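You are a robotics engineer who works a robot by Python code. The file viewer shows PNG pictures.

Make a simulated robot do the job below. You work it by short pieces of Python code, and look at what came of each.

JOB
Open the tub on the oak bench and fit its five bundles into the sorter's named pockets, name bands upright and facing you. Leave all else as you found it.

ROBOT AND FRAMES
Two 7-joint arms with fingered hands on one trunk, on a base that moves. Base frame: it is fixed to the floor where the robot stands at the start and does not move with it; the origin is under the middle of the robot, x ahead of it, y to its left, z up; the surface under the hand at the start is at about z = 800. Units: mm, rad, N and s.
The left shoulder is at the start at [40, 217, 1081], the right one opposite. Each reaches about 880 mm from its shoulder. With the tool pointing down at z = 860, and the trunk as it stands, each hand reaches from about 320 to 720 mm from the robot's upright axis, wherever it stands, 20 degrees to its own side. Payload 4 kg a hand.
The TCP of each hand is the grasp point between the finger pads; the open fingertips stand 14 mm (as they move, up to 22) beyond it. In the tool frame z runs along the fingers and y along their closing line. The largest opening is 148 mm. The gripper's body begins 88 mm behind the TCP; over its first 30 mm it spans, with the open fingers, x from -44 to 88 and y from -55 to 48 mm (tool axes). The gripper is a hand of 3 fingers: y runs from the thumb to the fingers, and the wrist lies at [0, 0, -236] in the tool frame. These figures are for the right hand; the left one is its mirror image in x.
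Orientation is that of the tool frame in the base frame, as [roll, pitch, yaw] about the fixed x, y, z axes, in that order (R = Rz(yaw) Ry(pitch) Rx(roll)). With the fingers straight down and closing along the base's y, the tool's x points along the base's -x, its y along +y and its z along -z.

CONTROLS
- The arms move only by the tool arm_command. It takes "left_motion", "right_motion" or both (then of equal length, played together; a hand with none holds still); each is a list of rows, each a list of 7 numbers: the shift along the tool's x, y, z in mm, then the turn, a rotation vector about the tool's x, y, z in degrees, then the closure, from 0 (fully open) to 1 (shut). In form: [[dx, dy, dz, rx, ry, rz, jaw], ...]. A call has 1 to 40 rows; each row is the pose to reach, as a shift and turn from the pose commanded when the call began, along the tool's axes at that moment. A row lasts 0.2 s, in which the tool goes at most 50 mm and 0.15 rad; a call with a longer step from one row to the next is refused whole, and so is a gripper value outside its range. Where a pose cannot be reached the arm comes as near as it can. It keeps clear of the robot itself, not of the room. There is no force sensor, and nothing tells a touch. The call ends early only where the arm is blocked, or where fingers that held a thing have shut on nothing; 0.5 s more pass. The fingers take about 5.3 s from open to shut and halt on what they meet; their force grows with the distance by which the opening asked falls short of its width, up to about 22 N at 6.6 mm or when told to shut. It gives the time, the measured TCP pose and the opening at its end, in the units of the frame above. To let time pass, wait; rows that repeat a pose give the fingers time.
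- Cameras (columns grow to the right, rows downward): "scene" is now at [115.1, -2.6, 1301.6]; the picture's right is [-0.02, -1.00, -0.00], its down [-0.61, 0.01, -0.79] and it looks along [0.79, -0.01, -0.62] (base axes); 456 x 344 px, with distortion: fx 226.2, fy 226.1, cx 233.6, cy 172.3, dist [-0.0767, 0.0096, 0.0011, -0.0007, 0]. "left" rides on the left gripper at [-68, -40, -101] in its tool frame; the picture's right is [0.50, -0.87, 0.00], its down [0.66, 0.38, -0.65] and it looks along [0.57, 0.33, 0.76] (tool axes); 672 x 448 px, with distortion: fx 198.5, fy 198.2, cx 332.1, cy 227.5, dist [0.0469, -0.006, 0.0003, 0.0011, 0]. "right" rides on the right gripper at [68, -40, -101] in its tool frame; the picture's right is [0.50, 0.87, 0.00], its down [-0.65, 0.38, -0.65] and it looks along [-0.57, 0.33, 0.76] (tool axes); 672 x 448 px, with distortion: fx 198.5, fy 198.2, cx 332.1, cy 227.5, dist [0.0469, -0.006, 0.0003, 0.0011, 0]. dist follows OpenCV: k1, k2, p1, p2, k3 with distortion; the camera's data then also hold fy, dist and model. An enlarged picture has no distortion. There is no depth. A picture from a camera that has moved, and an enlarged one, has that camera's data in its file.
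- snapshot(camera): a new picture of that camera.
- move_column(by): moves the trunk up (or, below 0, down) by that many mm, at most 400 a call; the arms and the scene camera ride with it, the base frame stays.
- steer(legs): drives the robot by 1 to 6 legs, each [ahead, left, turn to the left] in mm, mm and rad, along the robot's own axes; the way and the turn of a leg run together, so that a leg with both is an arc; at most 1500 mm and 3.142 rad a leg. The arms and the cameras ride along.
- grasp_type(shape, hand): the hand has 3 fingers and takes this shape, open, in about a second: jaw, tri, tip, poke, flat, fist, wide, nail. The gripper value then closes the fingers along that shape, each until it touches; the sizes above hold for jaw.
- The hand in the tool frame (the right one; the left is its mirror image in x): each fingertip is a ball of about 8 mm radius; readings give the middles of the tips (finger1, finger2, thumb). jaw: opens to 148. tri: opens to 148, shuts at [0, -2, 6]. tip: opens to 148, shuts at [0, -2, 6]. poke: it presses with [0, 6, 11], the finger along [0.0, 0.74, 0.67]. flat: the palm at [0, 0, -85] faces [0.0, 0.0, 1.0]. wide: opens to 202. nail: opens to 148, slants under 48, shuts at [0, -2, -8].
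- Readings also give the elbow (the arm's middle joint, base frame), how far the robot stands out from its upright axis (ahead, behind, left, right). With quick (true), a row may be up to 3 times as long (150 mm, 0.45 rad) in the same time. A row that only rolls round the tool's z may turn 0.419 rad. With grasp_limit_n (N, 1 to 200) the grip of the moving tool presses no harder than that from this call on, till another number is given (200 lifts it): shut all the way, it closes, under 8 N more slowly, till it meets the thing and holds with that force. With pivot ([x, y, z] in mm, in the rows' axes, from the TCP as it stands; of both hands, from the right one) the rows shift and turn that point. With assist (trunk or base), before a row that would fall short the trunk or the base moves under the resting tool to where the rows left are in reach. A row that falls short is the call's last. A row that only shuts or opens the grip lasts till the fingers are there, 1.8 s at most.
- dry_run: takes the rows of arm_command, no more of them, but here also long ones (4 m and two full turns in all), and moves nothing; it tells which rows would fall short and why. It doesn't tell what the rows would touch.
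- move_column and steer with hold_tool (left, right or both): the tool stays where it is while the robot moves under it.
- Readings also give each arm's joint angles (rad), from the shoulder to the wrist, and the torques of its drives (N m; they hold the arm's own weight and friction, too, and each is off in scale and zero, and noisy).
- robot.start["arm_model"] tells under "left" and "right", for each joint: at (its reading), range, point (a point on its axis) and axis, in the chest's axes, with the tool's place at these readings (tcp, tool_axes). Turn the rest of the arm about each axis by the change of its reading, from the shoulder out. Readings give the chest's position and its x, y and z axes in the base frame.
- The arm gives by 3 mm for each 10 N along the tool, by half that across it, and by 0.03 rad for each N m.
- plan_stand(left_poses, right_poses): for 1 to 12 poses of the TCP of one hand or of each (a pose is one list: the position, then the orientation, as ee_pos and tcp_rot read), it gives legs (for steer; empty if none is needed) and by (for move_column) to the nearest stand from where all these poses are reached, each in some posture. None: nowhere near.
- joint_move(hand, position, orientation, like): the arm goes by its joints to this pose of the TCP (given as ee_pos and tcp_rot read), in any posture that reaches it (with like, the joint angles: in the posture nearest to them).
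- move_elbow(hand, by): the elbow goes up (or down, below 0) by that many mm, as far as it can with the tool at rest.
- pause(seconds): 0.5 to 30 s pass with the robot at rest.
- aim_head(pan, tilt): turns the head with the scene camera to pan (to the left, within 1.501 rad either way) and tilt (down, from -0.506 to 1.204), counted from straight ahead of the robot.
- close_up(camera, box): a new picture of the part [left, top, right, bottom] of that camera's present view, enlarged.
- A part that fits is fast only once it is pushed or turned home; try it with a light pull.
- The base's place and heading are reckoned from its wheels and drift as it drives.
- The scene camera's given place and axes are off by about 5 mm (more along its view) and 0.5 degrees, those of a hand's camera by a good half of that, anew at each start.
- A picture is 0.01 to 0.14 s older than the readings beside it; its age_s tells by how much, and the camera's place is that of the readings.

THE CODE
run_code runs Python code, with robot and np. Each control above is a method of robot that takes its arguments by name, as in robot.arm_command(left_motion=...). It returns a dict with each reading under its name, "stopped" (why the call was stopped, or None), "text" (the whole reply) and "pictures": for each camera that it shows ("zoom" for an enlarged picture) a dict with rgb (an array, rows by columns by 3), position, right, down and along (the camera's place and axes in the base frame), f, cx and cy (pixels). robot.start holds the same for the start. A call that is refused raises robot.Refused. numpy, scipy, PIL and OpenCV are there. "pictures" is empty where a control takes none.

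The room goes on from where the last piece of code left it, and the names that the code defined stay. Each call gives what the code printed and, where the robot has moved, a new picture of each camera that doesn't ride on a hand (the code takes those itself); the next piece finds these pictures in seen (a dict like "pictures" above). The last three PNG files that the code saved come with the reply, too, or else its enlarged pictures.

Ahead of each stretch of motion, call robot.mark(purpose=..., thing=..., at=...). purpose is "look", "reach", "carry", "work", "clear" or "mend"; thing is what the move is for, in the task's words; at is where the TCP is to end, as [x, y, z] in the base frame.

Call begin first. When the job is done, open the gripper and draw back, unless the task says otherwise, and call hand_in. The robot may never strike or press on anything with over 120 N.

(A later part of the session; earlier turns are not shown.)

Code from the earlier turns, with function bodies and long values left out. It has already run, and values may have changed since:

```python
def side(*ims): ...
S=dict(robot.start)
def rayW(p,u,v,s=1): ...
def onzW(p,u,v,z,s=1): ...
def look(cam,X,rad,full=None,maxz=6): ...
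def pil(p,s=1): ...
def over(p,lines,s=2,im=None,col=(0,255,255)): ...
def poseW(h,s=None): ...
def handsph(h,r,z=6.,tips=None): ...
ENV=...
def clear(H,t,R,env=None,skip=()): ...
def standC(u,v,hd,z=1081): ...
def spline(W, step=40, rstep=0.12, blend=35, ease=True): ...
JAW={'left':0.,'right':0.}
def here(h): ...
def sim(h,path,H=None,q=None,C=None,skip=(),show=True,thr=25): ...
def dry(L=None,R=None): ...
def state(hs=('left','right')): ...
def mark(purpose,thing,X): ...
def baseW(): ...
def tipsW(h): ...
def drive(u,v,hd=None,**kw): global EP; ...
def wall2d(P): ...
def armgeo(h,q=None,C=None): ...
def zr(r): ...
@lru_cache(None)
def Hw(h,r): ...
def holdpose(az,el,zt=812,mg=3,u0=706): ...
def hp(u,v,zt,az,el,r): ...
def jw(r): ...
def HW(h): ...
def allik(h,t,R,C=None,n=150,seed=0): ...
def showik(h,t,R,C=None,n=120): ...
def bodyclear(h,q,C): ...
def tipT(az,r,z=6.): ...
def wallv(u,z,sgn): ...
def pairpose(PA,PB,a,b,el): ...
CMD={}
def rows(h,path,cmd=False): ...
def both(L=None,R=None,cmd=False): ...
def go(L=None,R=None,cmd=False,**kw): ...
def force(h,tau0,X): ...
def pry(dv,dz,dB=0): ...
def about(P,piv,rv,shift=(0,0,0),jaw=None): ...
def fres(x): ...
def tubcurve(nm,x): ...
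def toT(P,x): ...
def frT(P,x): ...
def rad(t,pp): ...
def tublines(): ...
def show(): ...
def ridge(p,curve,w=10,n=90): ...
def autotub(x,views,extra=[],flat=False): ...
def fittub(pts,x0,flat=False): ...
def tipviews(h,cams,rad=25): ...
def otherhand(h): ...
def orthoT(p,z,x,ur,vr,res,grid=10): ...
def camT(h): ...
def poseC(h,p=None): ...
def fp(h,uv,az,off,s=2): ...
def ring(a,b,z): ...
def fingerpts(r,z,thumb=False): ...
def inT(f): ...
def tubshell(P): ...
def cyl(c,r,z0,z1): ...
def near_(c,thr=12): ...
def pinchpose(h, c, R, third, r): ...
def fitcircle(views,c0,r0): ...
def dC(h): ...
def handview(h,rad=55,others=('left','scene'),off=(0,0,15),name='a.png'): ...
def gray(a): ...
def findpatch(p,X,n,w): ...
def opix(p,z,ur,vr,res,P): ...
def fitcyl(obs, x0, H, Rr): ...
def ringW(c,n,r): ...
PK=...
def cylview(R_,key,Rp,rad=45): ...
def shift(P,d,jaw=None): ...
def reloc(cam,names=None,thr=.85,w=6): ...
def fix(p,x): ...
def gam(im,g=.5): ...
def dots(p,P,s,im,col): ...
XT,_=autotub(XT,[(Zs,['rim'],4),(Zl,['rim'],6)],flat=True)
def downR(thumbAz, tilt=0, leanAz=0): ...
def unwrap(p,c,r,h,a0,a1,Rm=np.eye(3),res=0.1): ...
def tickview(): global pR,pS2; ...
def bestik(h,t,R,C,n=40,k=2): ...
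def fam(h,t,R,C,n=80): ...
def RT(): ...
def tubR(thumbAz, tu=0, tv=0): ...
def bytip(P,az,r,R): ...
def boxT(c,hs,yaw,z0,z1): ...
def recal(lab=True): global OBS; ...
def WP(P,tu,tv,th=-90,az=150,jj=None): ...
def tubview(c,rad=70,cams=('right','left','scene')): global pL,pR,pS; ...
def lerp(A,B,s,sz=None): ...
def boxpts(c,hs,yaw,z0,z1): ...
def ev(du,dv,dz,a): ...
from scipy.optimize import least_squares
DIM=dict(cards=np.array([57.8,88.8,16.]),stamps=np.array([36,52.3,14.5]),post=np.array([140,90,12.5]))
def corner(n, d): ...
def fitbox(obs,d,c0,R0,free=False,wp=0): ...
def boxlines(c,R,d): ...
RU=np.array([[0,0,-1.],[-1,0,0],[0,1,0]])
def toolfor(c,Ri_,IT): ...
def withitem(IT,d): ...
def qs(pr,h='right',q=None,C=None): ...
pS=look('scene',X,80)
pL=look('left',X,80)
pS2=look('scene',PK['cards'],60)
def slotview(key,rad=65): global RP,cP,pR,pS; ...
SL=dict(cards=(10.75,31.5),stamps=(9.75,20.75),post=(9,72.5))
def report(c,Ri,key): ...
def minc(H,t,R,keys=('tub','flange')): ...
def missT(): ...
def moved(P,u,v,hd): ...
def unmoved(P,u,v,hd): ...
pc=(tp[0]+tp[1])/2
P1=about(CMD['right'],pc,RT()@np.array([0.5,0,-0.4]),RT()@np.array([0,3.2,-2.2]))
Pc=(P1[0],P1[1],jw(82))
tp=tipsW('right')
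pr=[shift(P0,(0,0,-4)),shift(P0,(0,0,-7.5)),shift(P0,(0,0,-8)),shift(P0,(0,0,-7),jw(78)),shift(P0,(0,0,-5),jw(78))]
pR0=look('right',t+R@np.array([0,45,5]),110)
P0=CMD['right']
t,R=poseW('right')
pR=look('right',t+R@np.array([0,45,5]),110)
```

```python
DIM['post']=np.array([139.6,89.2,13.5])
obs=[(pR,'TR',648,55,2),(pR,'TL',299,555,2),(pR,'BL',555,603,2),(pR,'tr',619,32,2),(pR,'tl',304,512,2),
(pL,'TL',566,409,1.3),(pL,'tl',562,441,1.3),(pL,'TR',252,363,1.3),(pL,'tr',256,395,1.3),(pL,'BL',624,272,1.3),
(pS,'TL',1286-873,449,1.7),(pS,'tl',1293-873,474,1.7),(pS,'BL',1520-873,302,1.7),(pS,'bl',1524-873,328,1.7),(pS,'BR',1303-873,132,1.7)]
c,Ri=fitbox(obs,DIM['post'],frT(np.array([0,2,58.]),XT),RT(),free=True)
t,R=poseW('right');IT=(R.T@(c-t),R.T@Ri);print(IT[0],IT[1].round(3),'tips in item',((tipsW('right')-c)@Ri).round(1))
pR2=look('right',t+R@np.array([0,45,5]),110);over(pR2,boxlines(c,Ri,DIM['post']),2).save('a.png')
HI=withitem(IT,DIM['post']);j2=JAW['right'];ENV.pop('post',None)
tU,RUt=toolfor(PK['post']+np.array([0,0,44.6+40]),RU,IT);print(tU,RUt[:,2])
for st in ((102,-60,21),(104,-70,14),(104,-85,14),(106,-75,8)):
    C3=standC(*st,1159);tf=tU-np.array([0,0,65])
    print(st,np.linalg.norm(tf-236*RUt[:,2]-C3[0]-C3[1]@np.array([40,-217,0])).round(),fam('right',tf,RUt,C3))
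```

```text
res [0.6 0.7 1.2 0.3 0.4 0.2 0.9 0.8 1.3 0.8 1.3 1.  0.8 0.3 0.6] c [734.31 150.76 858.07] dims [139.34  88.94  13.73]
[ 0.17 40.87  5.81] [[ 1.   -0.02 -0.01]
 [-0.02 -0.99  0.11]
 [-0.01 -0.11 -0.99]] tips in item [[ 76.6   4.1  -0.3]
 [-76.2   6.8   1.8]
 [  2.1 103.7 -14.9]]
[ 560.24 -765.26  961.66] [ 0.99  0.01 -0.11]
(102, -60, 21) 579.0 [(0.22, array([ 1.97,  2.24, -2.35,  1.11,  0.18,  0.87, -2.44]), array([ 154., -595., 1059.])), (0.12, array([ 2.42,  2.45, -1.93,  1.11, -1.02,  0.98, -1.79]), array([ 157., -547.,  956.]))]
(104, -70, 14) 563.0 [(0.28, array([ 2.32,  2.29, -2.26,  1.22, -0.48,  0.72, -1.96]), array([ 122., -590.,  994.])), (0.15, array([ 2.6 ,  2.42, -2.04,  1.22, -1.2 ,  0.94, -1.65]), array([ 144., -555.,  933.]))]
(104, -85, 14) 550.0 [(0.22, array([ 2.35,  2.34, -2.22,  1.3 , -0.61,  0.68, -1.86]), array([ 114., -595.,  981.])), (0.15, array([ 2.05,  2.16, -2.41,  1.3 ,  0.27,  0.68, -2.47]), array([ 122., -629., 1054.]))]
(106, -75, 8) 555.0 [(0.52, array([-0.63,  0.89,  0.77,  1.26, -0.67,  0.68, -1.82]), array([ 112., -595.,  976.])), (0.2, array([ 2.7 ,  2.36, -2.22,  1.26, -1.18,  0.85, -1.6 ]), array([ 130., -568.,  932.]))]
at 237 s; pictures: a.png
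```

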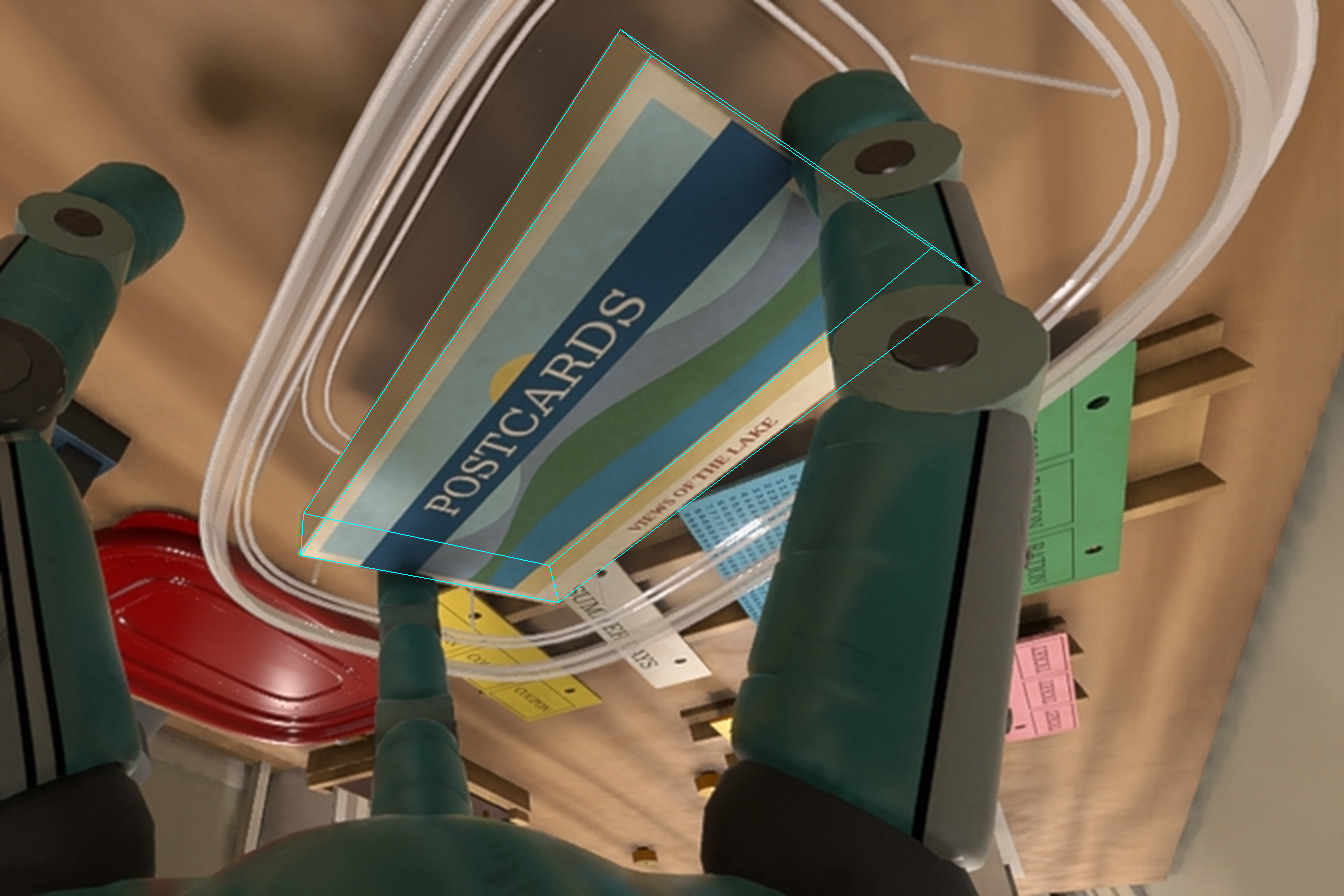

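```python
DIM['post']=np.array([139.6,89,13.8]);HI=withitem(IT,DIM['post'])
v3=-62;dv=baseW()[0][1]-v3
P0=here('right');Pe=(tU+np.array([-4,dv+5,0]),RUt,j2)
for k,(A,B) in dict(a=((np.array([620,-170,955.]),downR(68,4,60)),(np.array([560,-500,970.]),downR(14,32,8))),b=((np.array([630,-170,955.]),downR(70,3,60)),(np.array([570,-540,975.]),downR(12,30,4)))).items():
    Wr=[P0,shift(P0,(-3,-6,30))+(0.7,),shift(P0,(-8,-18,85)),A+(j2,),B+(j2,),Pe]
    pr=spline(Wr,step=42,rstep=0.105,blend=50);Q=qs(pr);D=np.abs(np.diff(Q,axis=0))
    print(k,D.sum(0).round(1));sim('right',pr,HI,thr=60)
dry(R=pr)
```

```text
a [1.9 2.2 1.3 1.9 1.4 1.9 2.1]
right 31 rows; err 0.2 q [ 2.32  2.45 -1.8   1.28 -1.11  0.92 -1.54] margin [0.65 0.12 0.75 0.41 0.43 0.66 1.46] maxdq 0.18 {'box': (32.2, 'cam', 0), 'strips': (52.1, 'item', 0), 'flange': (20.3, 'f22', 0), 'tub': (21.3, 'item', 0), 'sorter': (39.9, 'item', 30), 'tick': (50.1, 'item', 29)}
b [1.8 2.2 1.2 1.8 1.3 1.8 1.9]
right 32 rows; err 0.2 q [ 2.34  2.45 -1.79  1.28 -1.14  0.93 -1.53] margin [0.63 0.12 0.76 0.47 0.43 0.66 1.47] maxdq 0.16 {'box': (32.2, 'cam', 0), 'strips': (52.0, 'item', 0), 'flange': (20.3, 'f22', 0), 'tub': (21.2, 'item', 0), 'easel': (55.9, 'item', 16), 'sorter': (39.9, 'item', 31), 'tick': (50.1, 'item', 30)}
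dry: every row is in reach
right fingertips at the last pose, as now bent (base frame): [[264.0, -873.0, 925.0], [315.0, -730.0, 928.0], [304.0, -809.0, 1025.0]]
at 237 s; pictures: scene
```

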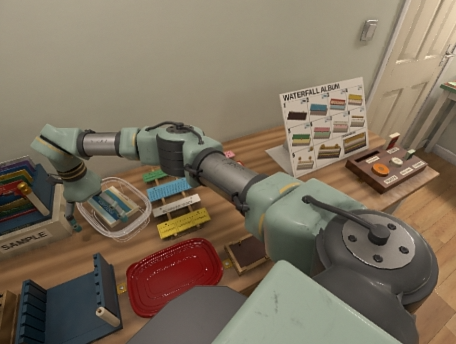

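```python
v3=-55;dv=baseW()[0][1]-v3;Pe=(tU+np.array([-4,dv+5,0]),RUt,j2);Wr[-1]=Pe
pr=spline(Wr,step=44,rstep=0.11,blend=50);sim('right',pr,HI,thr=40)
r=go(R=pr)
t,R=poseW('right');pR=look('right',t+R@IT[0],110);over(pR,boxlines(t+R@IT[0],R@IT[1],DIM['post']),1.5).save('a.png')
pT=look('left',frT(np.array([0,0,40.]),XT),140);over(pT,[tubcurve('rim',XT)],1.5).save('c.png')
pT2=look('scene',frT(np.array([0,0,40.]),XT),140);over(pT2,[tubcurve('rim',XT)],2).save('b.png')
```

```text
right 30 rows; err 0.2 q [ 2.34  2.43 -1.79  1.24 -1.13  0.95 -1.56] margin [0.63 0.13 0.76 0.47 0.43 0.66 1.44] maxdq 0.18 {'box': (32.4, 'cam', 0), 'flange': (20.6, 'f22', 0), 'tub': (21.6, 'item', 0), 'sorter': (39.9, 'item', 29)}
right miss [ 0.01 -0.2   0.74] [-0.14  0.13  0.  ]
right W [ 556.25 -657.88  962.4 ] z [ 0.99  0.01 -0.11] gap 144.9 [[76.7, 35.1, 5.1], [-76.2, 36.0, 3.9], [0.0, -63.9, 9.7]] q [2.354, 2.443, -1.77, 1.265, -1.18, 0.967, -1.532] tau [-6.58, -12.96, 6.18, 3.56, 0.68, 0.11, 0.02]
at 244 s; pictures: scene, a.png, c.png, b.png
```

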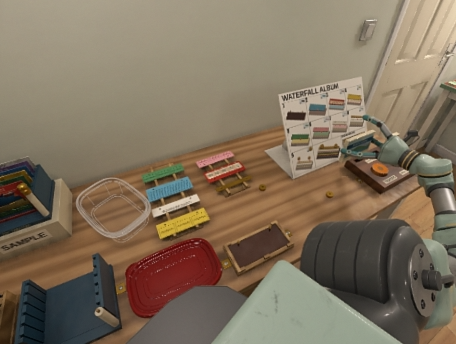

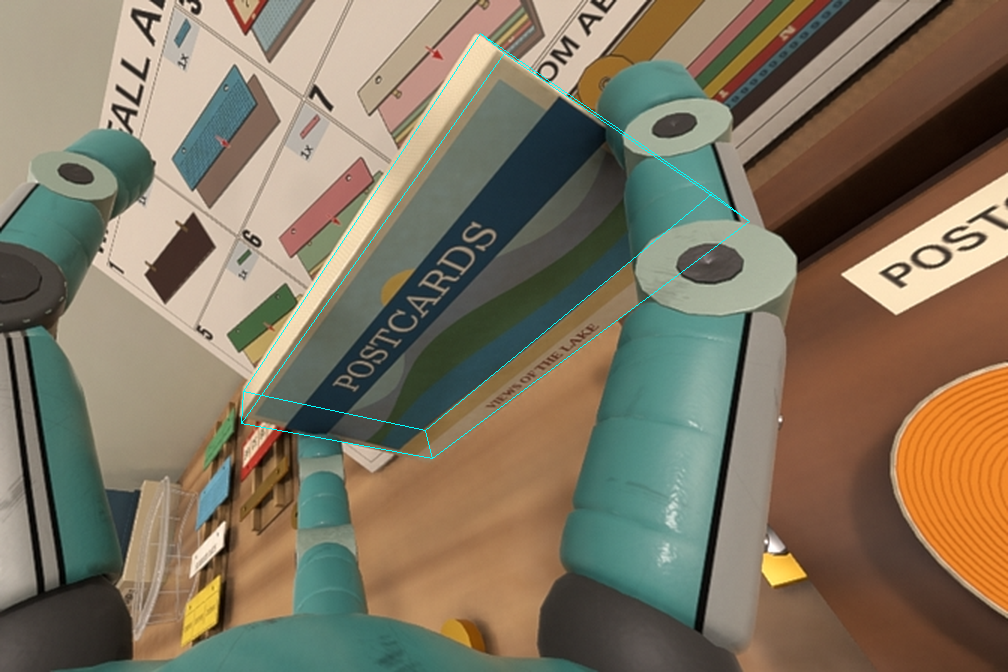

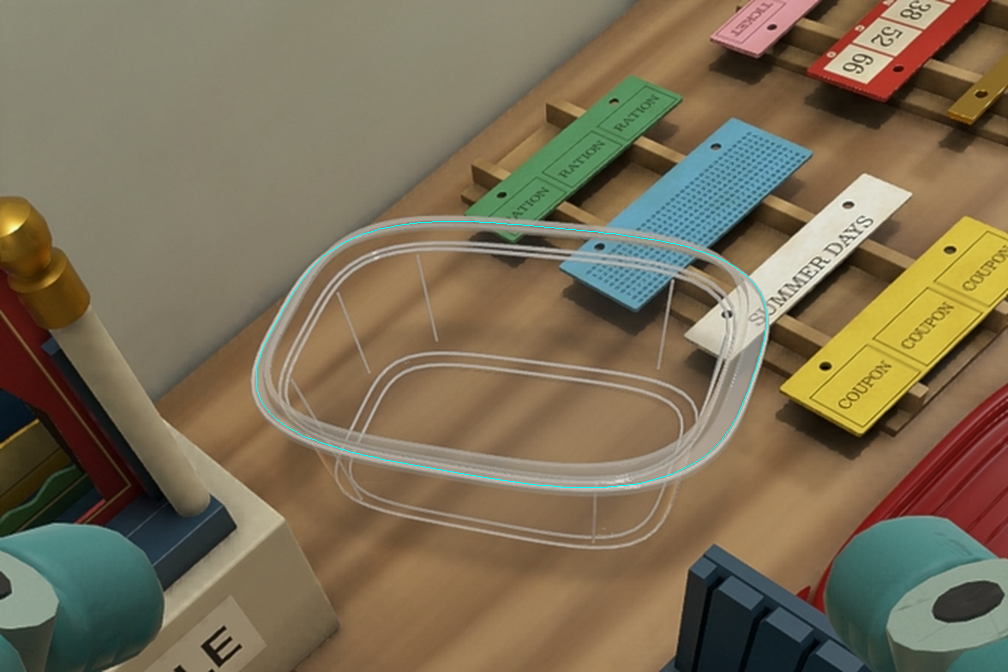

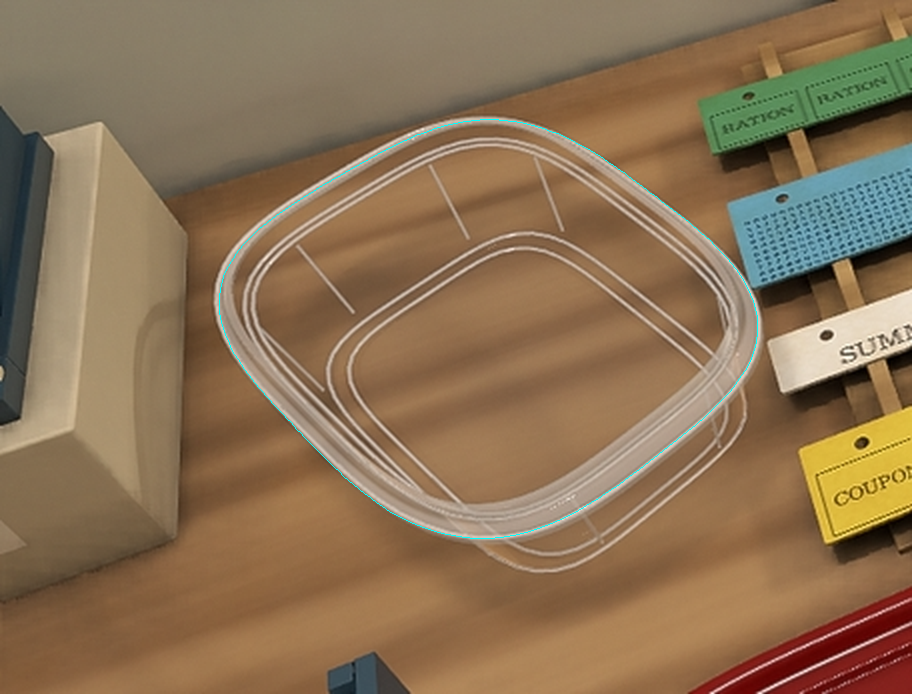

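```python
drive(102,v3);recal();state(['right'])
slotview('post',105)
```

```text
stopped None base [103.31 -49.49] 21.390261308738427 t 248.4
['gL', 'gR', 'bL', 'bR', 'wL', 'wR', 'yL', 'yR', 'pL', 'rL', 'tiL', 'tiR', 'miL', 'miR', 'stL', 'poL', 'poR']
rms 0.39 worst [(43, 'gL', 'right', 1.2), (72, 'tabroot', 'right', 1.2), (83, 'wR', 'left', 1.1), (45, 'bR', 'right', 1.1)] epoch 9 [ 5.15 -1.92  0.19]
scene [-0.14 -1.18 -5.82  0.51 -0.27 -0.09] sd [0.55 0.83 0.47 0.07 0.05 0.03]
left [-1.92  3.36  6.83  0.22 -0.01  0.34] sd [0.53 0.51 0.5  0.12 0.12 0.1 ]
right [-0.14 -3.61 -0.65  0.08  0.12  0.32] sd [0.5  0.5  0.5  0.08 0.1  0.11]
FD [ 67.03 -48.66   8.48  78.6  -16.96   8.1 ] [0.28 0.31 0.11 0.5  0.33 0.71 0.22 0.59 0.64 0.11 0.08 0.23 0.38 0.09]
(array([103.47, -51.51]), np.float64(0.3743520535191266))
right W [ 558.32 -759.26  961.4 ] z [ 0.99  0.01 -0.11] gap 144.9 [[76.7, 35.1, 5.1], [-76.2, 36.0, 3.9], [0.0, -63.9, 9.7]] q [2.354, 2.445, -1.77, 1.267, -1.18, 0.967, -1.534] tau [-5.7, -13.78, 6.11, 3.22, 0.75, 0.2, -0.01]
reloc right [] [0. 0. 0.]
reloc scene ['tiL', 'tiR', 'miL', 'miR', 'stL', 'poL', 'poR'] [-0.08  0.03  0.16]
pred [ 559.68 -758.61  920.15] [-0.14  0.13  0.06]
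at 248 s; pictures: scene, a.png, b.png, c.png
```

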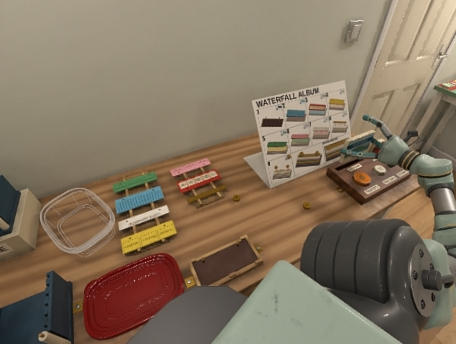

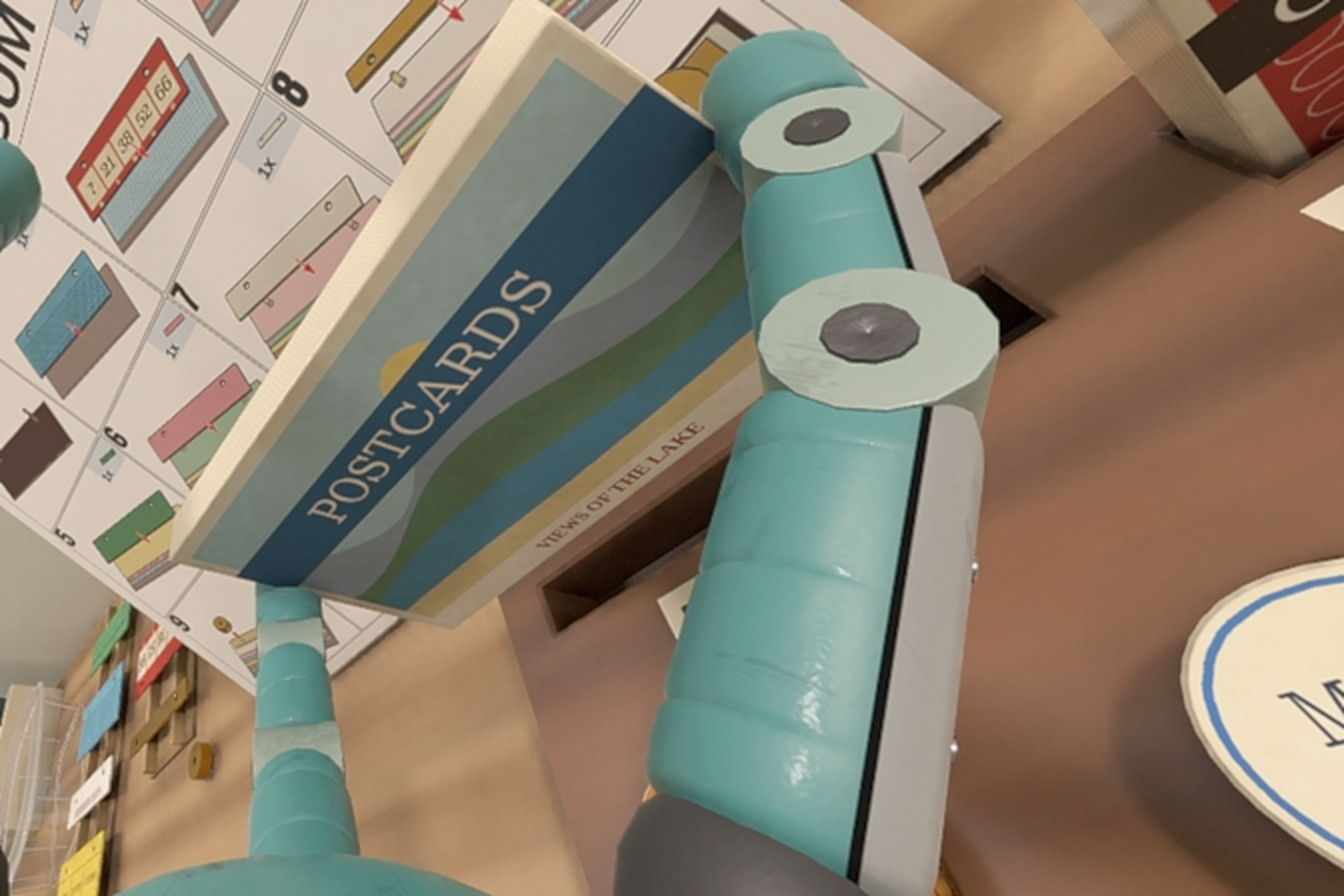

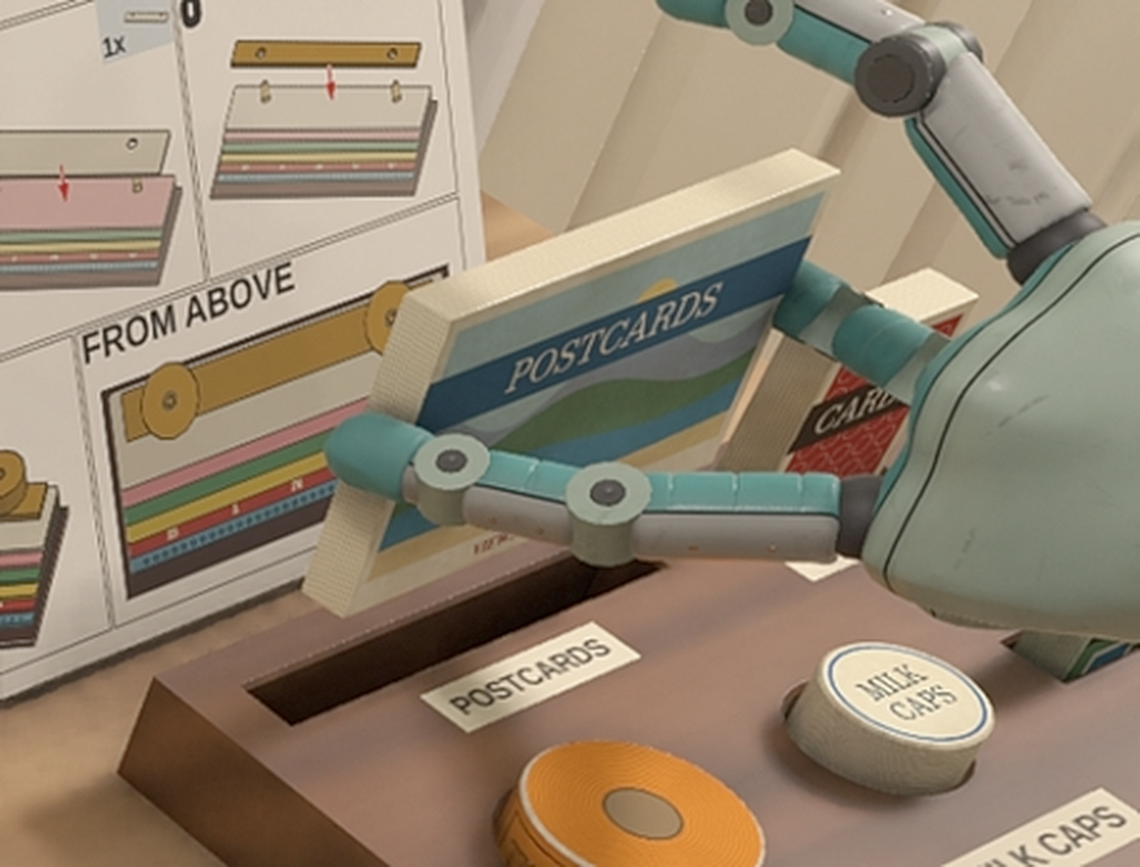

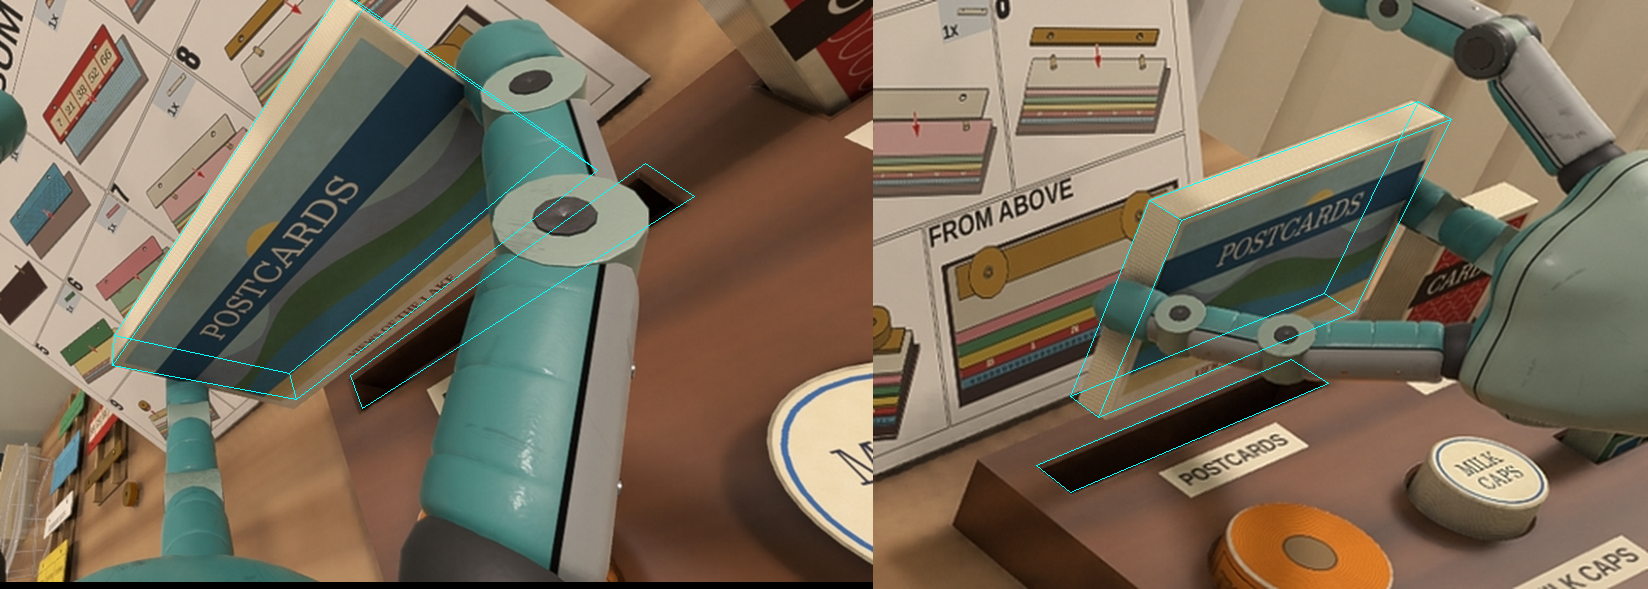

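```python
def fixby(p,pts,s):
    def f(x):
        o=[]
        for X,u,v in pts:
            P,w=rayW(p,u,v,s);w=w/np.linalg.norm(w);e=np.array(X)-P-x;o+=list(e-w*(e@w))
        return o
    s_=least_squares(f,np.zeros(3));print('fix',s_.x,np.abs(s_.fun).max());q=fix(p,s_.x)
    print([onzW(q,u,v,X[2],s).round(1) for X,u,v in pts]);return q
print([onzW(pS,u,v,835.8,2.5).round(1) for u,v in ((241,686),(291,726))],[onzW(pS2,u,v,835.8,2.5).round(1) for u,v in ((360,497),(418,541))])
CS=[(570.9,-837,835.8),(552.2,-837,835.8),(570.9,-692,835.8),(552.2,-692,835.8)]
pR2=fixby(pR,[(X,*uv) for X,uv in zip(CS,((985,263),(1057,316),(539,584),(555,637)))],2)
obs=[(pS,'tl',408,292,2.5),(pS,'TL',452,321,2.5),(pS,'tr',794,148,2.5),(pS,'TR',841,174,2.5),(pS,'bl',301,590,2.5),(pS,'BL',344,618,2.5),
(pR2,'TL',169,559,2),(pR2,'BL',451,629,2),(pR2,'TR',550,11,2),(pR2,'tl',176,515,2)]
c,Ri=fitbox(obs,DIM['post'],cP,RP,free=True);b,e=report(c,Ri,'post')
```

```text
[array([ 570.2, -691.9,  835.8]), array([ 552.4, -691.6,  835.8])] [array([ 570.8, -835.8,  835.8]), array([ 551.5, -836.1,  835.8])]
fix [ 0.54 -2.59  0.99] 0.4295849027828922
[array([ 570.8, -837.2,  835.8]), array([ 552.7, -836.8,  835.8]), array([ 570.4, -692.7,  835.8]), array([ 552.2, -691.4,  835.8])]
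res [0.5 1.2 0.2 1.1 0.2 0.5 0.8 0.6 1.4 0.7] c [ 559.7  -759.42  920.06] dims [140.21  88.79  13.28]
bottom [ 557.22 -759.    875.63] off [-4.48  5.5  39.82] rot [0.57 3.19 0.84]
at 248 s; pictures: none, as the robot has not moved
```

```python
DIM['post']=np.array([140,89,13.6]);PK['post']=np.array([561.4,-764.2,835.8]);SL['post']=(9.4,72.4)
t,R=poseW('right');IT=(R.T@(c-t),R.T@Ri)
P0=CMD['right'];d=PK['post']+np.array([0,0,3.0])-b
P1=about(P0,b,-e,d)
r=go(R=[lerp(P0,P1,0.35,0.25),lerp(P0,P1,0.8,0.62),lerp(P0,P1,1,0.88),P1],cmd=True)
slotview('post',100)
```

```text
right miss [  2.59 -99.93   0.22] [ 0.07 -0.11  0.21]
right W [ 559.75 -761.93  923.9 ] z [ 1.   -0.   -0.05] gap 144.9 [[76.7, 35.1, 5.1], [-76.2, 36.0, 3.9], [0.0, -63.9, 9.7]] q [2.478, 2.466, -1.813, 1.145, -1.147, 1.028, -1.731] tau [-4.87, -15.41, 5.38, 3.44, 0.89, 0.43, -0.08]
reloc right ['poL'] [ 1.14 -2.3  -1.02]
reloc scene ['tiL', 'tiR', 'miL', 'poL'] [ 0.07 -0.05  0.15]
pred [ 563.6  -762.37  882.72] [ 0.22 -0.25  0.16]
at 250 s; pictures: scene, a.png, b.png, c.png
```

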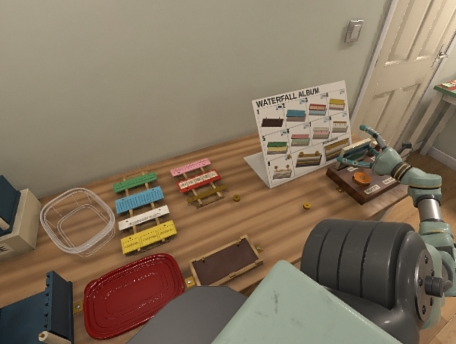

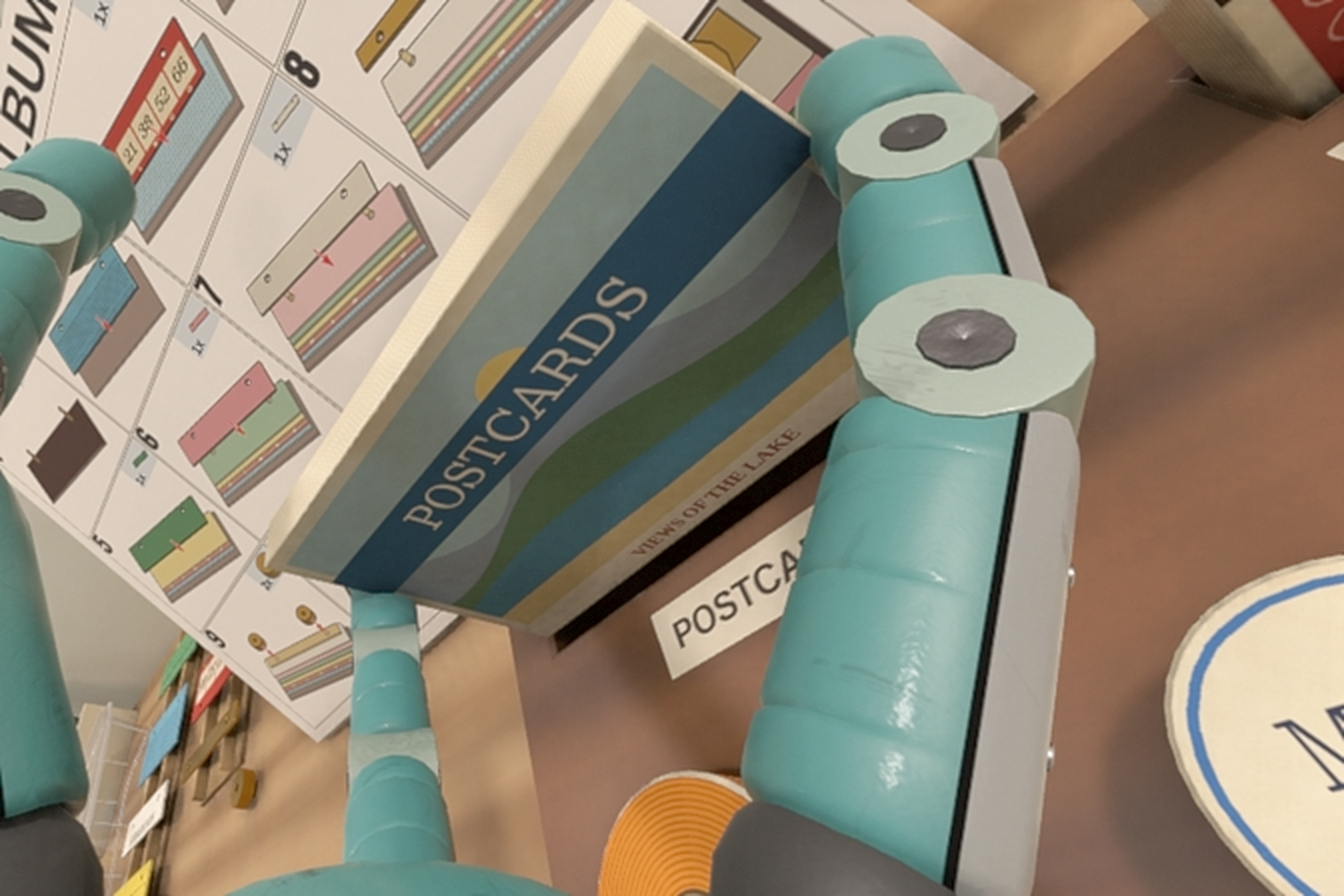

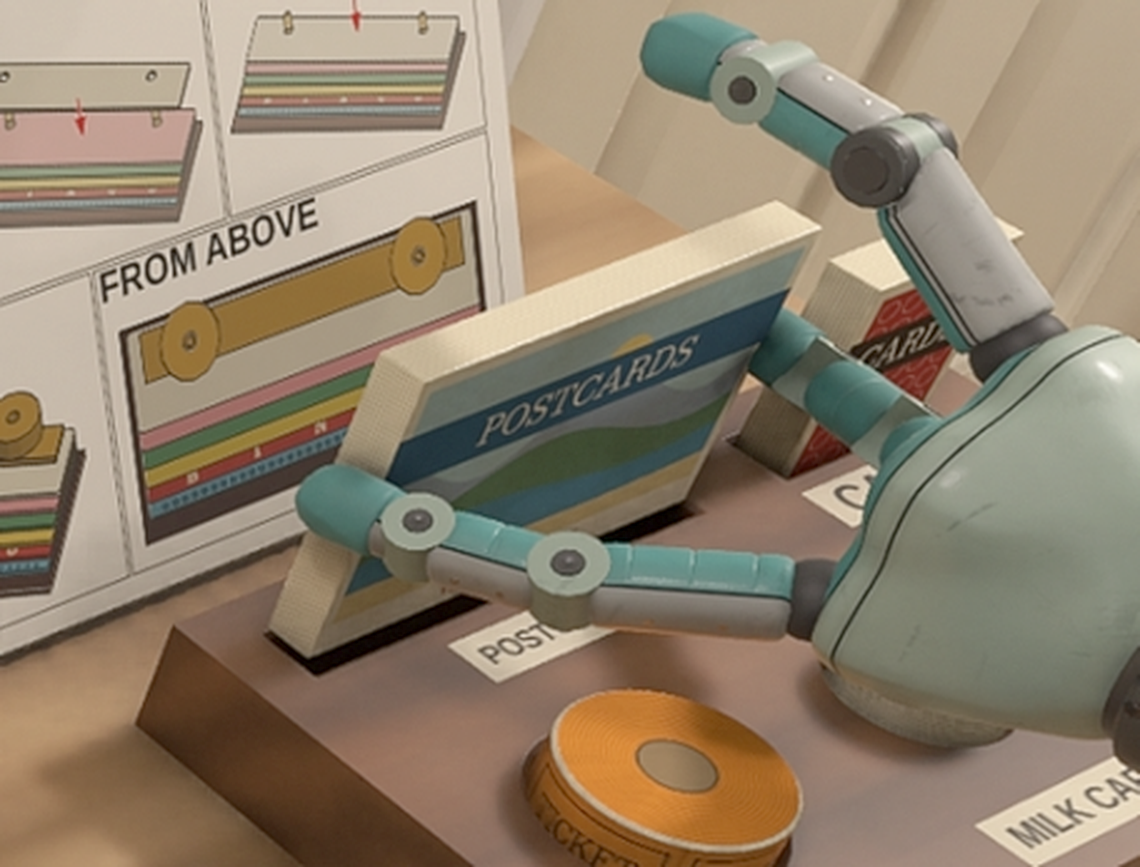

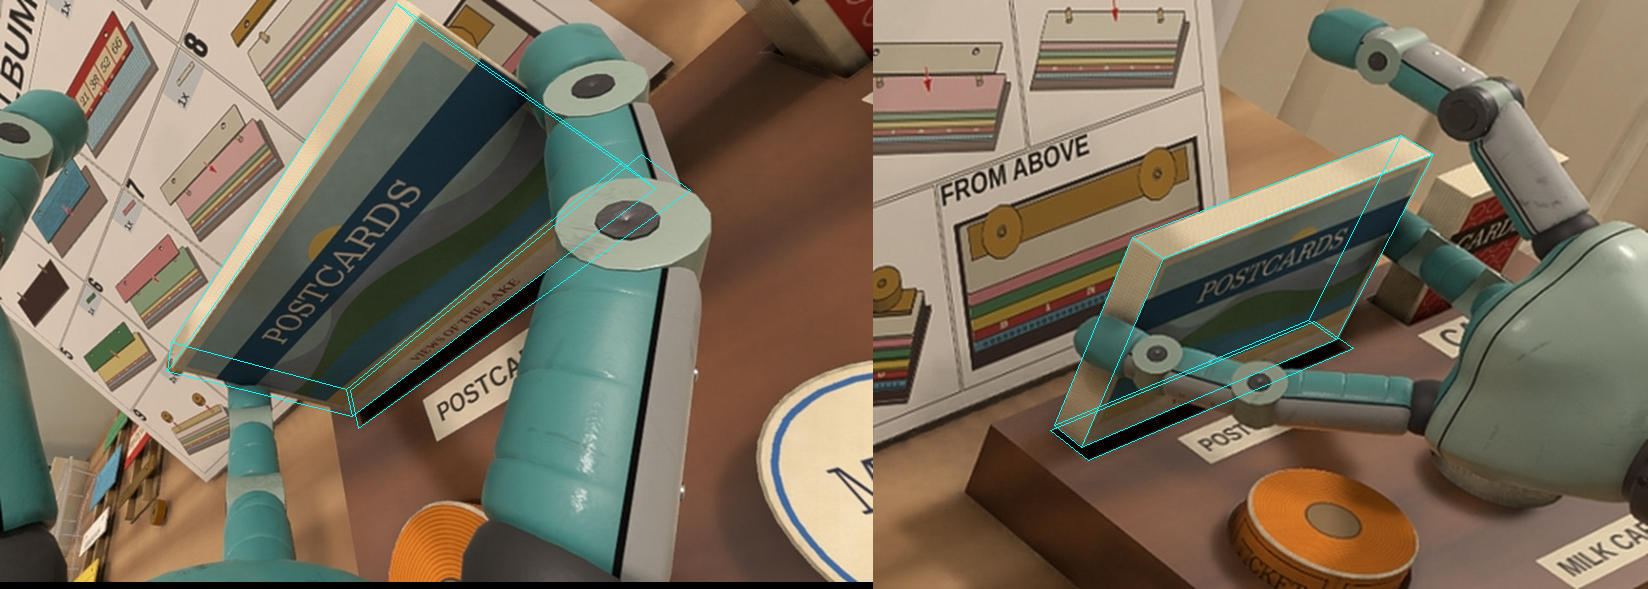

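```python
t,R=poseW('right');CMD['right']=(t.copy(),R.copy(),JAW['right'])
print([onzW(pS,u,v,835.8,2.5).round(1) for u,v in ((261,634),(314,678),(704,511))],onzW(pR,555,654,835.8,2))
obs=[(pS,'tl',382,352,2.5),(pS,'TL',424,385,2.5),(pS,'tr',777,200,2.5),(pS,'TR',821,229,2.5),(pS,'bl',269,626,2.5),(pS,'BL',308,660,2.5),(pS,'BR',683,500,2.5),
(pR,'TL',264,565,2),(pR,'BL',545,637,2),(pR,'TR',645,16,2),(pR,'tl',270,519,2)]
c,Ri=fitbox(obs,DIM['post'],cP,RP,free=True);b,e=report(c,Ri,'post')
X=np.array([561,-694,838.])
a1=fix(look('right',X,22),np.array([1.14,-2.3,-1.02]));a2=look('scene',X,22)
side(gam(pil(a1,1.2),0.6),gam(pil(a2,1.6),0.6)).save('a.png')
H0=handsph('right',0,tips=S['right_fingertips'])
for dz in (20,25,30): print(dz,near_(clear(H0,t-np.array([2,1,dz]),R),25),near_(clear(Hw('right',103),t-np.array([2,1,dz]),R),25))
```

```text
[array([ 570.8, -691.6,  835.8]), array([ 552.1, -690.9,  835.8]), array([ 552.7, -836.4,  835.8])] [ 552.79 -693.43  835.8 ]
res [0.6 1.2 0.3 0.6 0.3 0.7 0.2 0.5 0.7 1.  1. ] c [ 564.42 -763.75  881.69] dims [140.23  88.58  13.54]
bottom [ 564.26 -763.63  837.19] off [2.86 0.57 1.39] rot [0.16 0.2  0.13]
20 {'sorter': (16.5, 'f02'), 'milk': (13.4, 'f01'), 'tick': (15.8, 'f10')} {'sorter': (7.5, 'f02'), 'milk': (6.5, 'f01'), 'tick': (13.6, 'f10'), 'cardsS': (11.7, 'f02')}
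25 {'sorter': (11.5, 'f02'), 'milk': (8.6, 'f00'), 'tick': (10.9, 'f10')} {'sorter': (2.5, 'f02'), 'milk': (2.0, 'f01'), 'tick': (8.8, 'f10'), 'cardsS': (11.7, 'f02')}
30 {'sorter': (6.5, 'f02'), 'milk': (3.8, 'f00'), 'tick': (6.0, 'f10')} {'sorter': (-2.5, 'f02'), 'milk': (-2.7, 'f01'), 'tick': (4.0, 'f10'), 'cardsS': (11.7, 'f02')}
at 250 s; pictures: a.png
```

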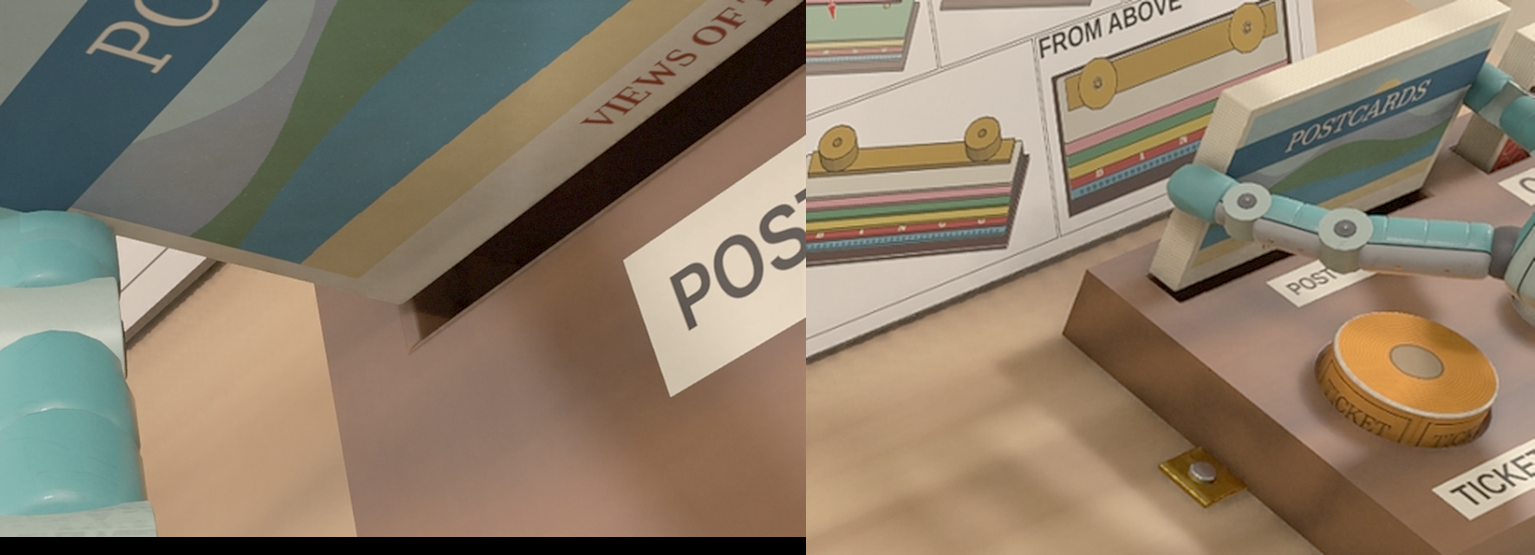

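```python
IT=(R.T@(c-t),R.T@Ri)
P0=CMD['right']
r=go(R=[shift(P0,(-2.3,-0.5,-0.3)),shift(P0,(-2.8,-0.6,-2.5)),shift(P0,(-2.8,-0.6,-7))],cmd=True)
slotview('post',100)
```

```text
right miss [-0.7  -0.61 -0.6 ] [0. 0. 0.]
right W [ 556.25 -763.14  916.3 ] z [ 1.   -0.   -0.05] gap 144.9 [[76.7, 35.1, 5.1], [-76.2, 36.0, 3.9], [0.0, -63.9, 9.7]] q [2.485, 2.47, -1.817, 1.121, -1.141, 1.047, -1.765] tau [-5.03, -15.39, 4.94, 3.57, 0.89, 0.47, -0.06]
reloc right ['poL'] [ 1.27 -2.89 -1.44]
reloc scene ['tiL', 'tiR', 'miL'] [-0.07 -0.01  0.04]
pred [ 560.92 -764.96  874.09] [0.16 0.2  0.13]
at 251 s; pictures: scene, a.png, b.png, c.png
```

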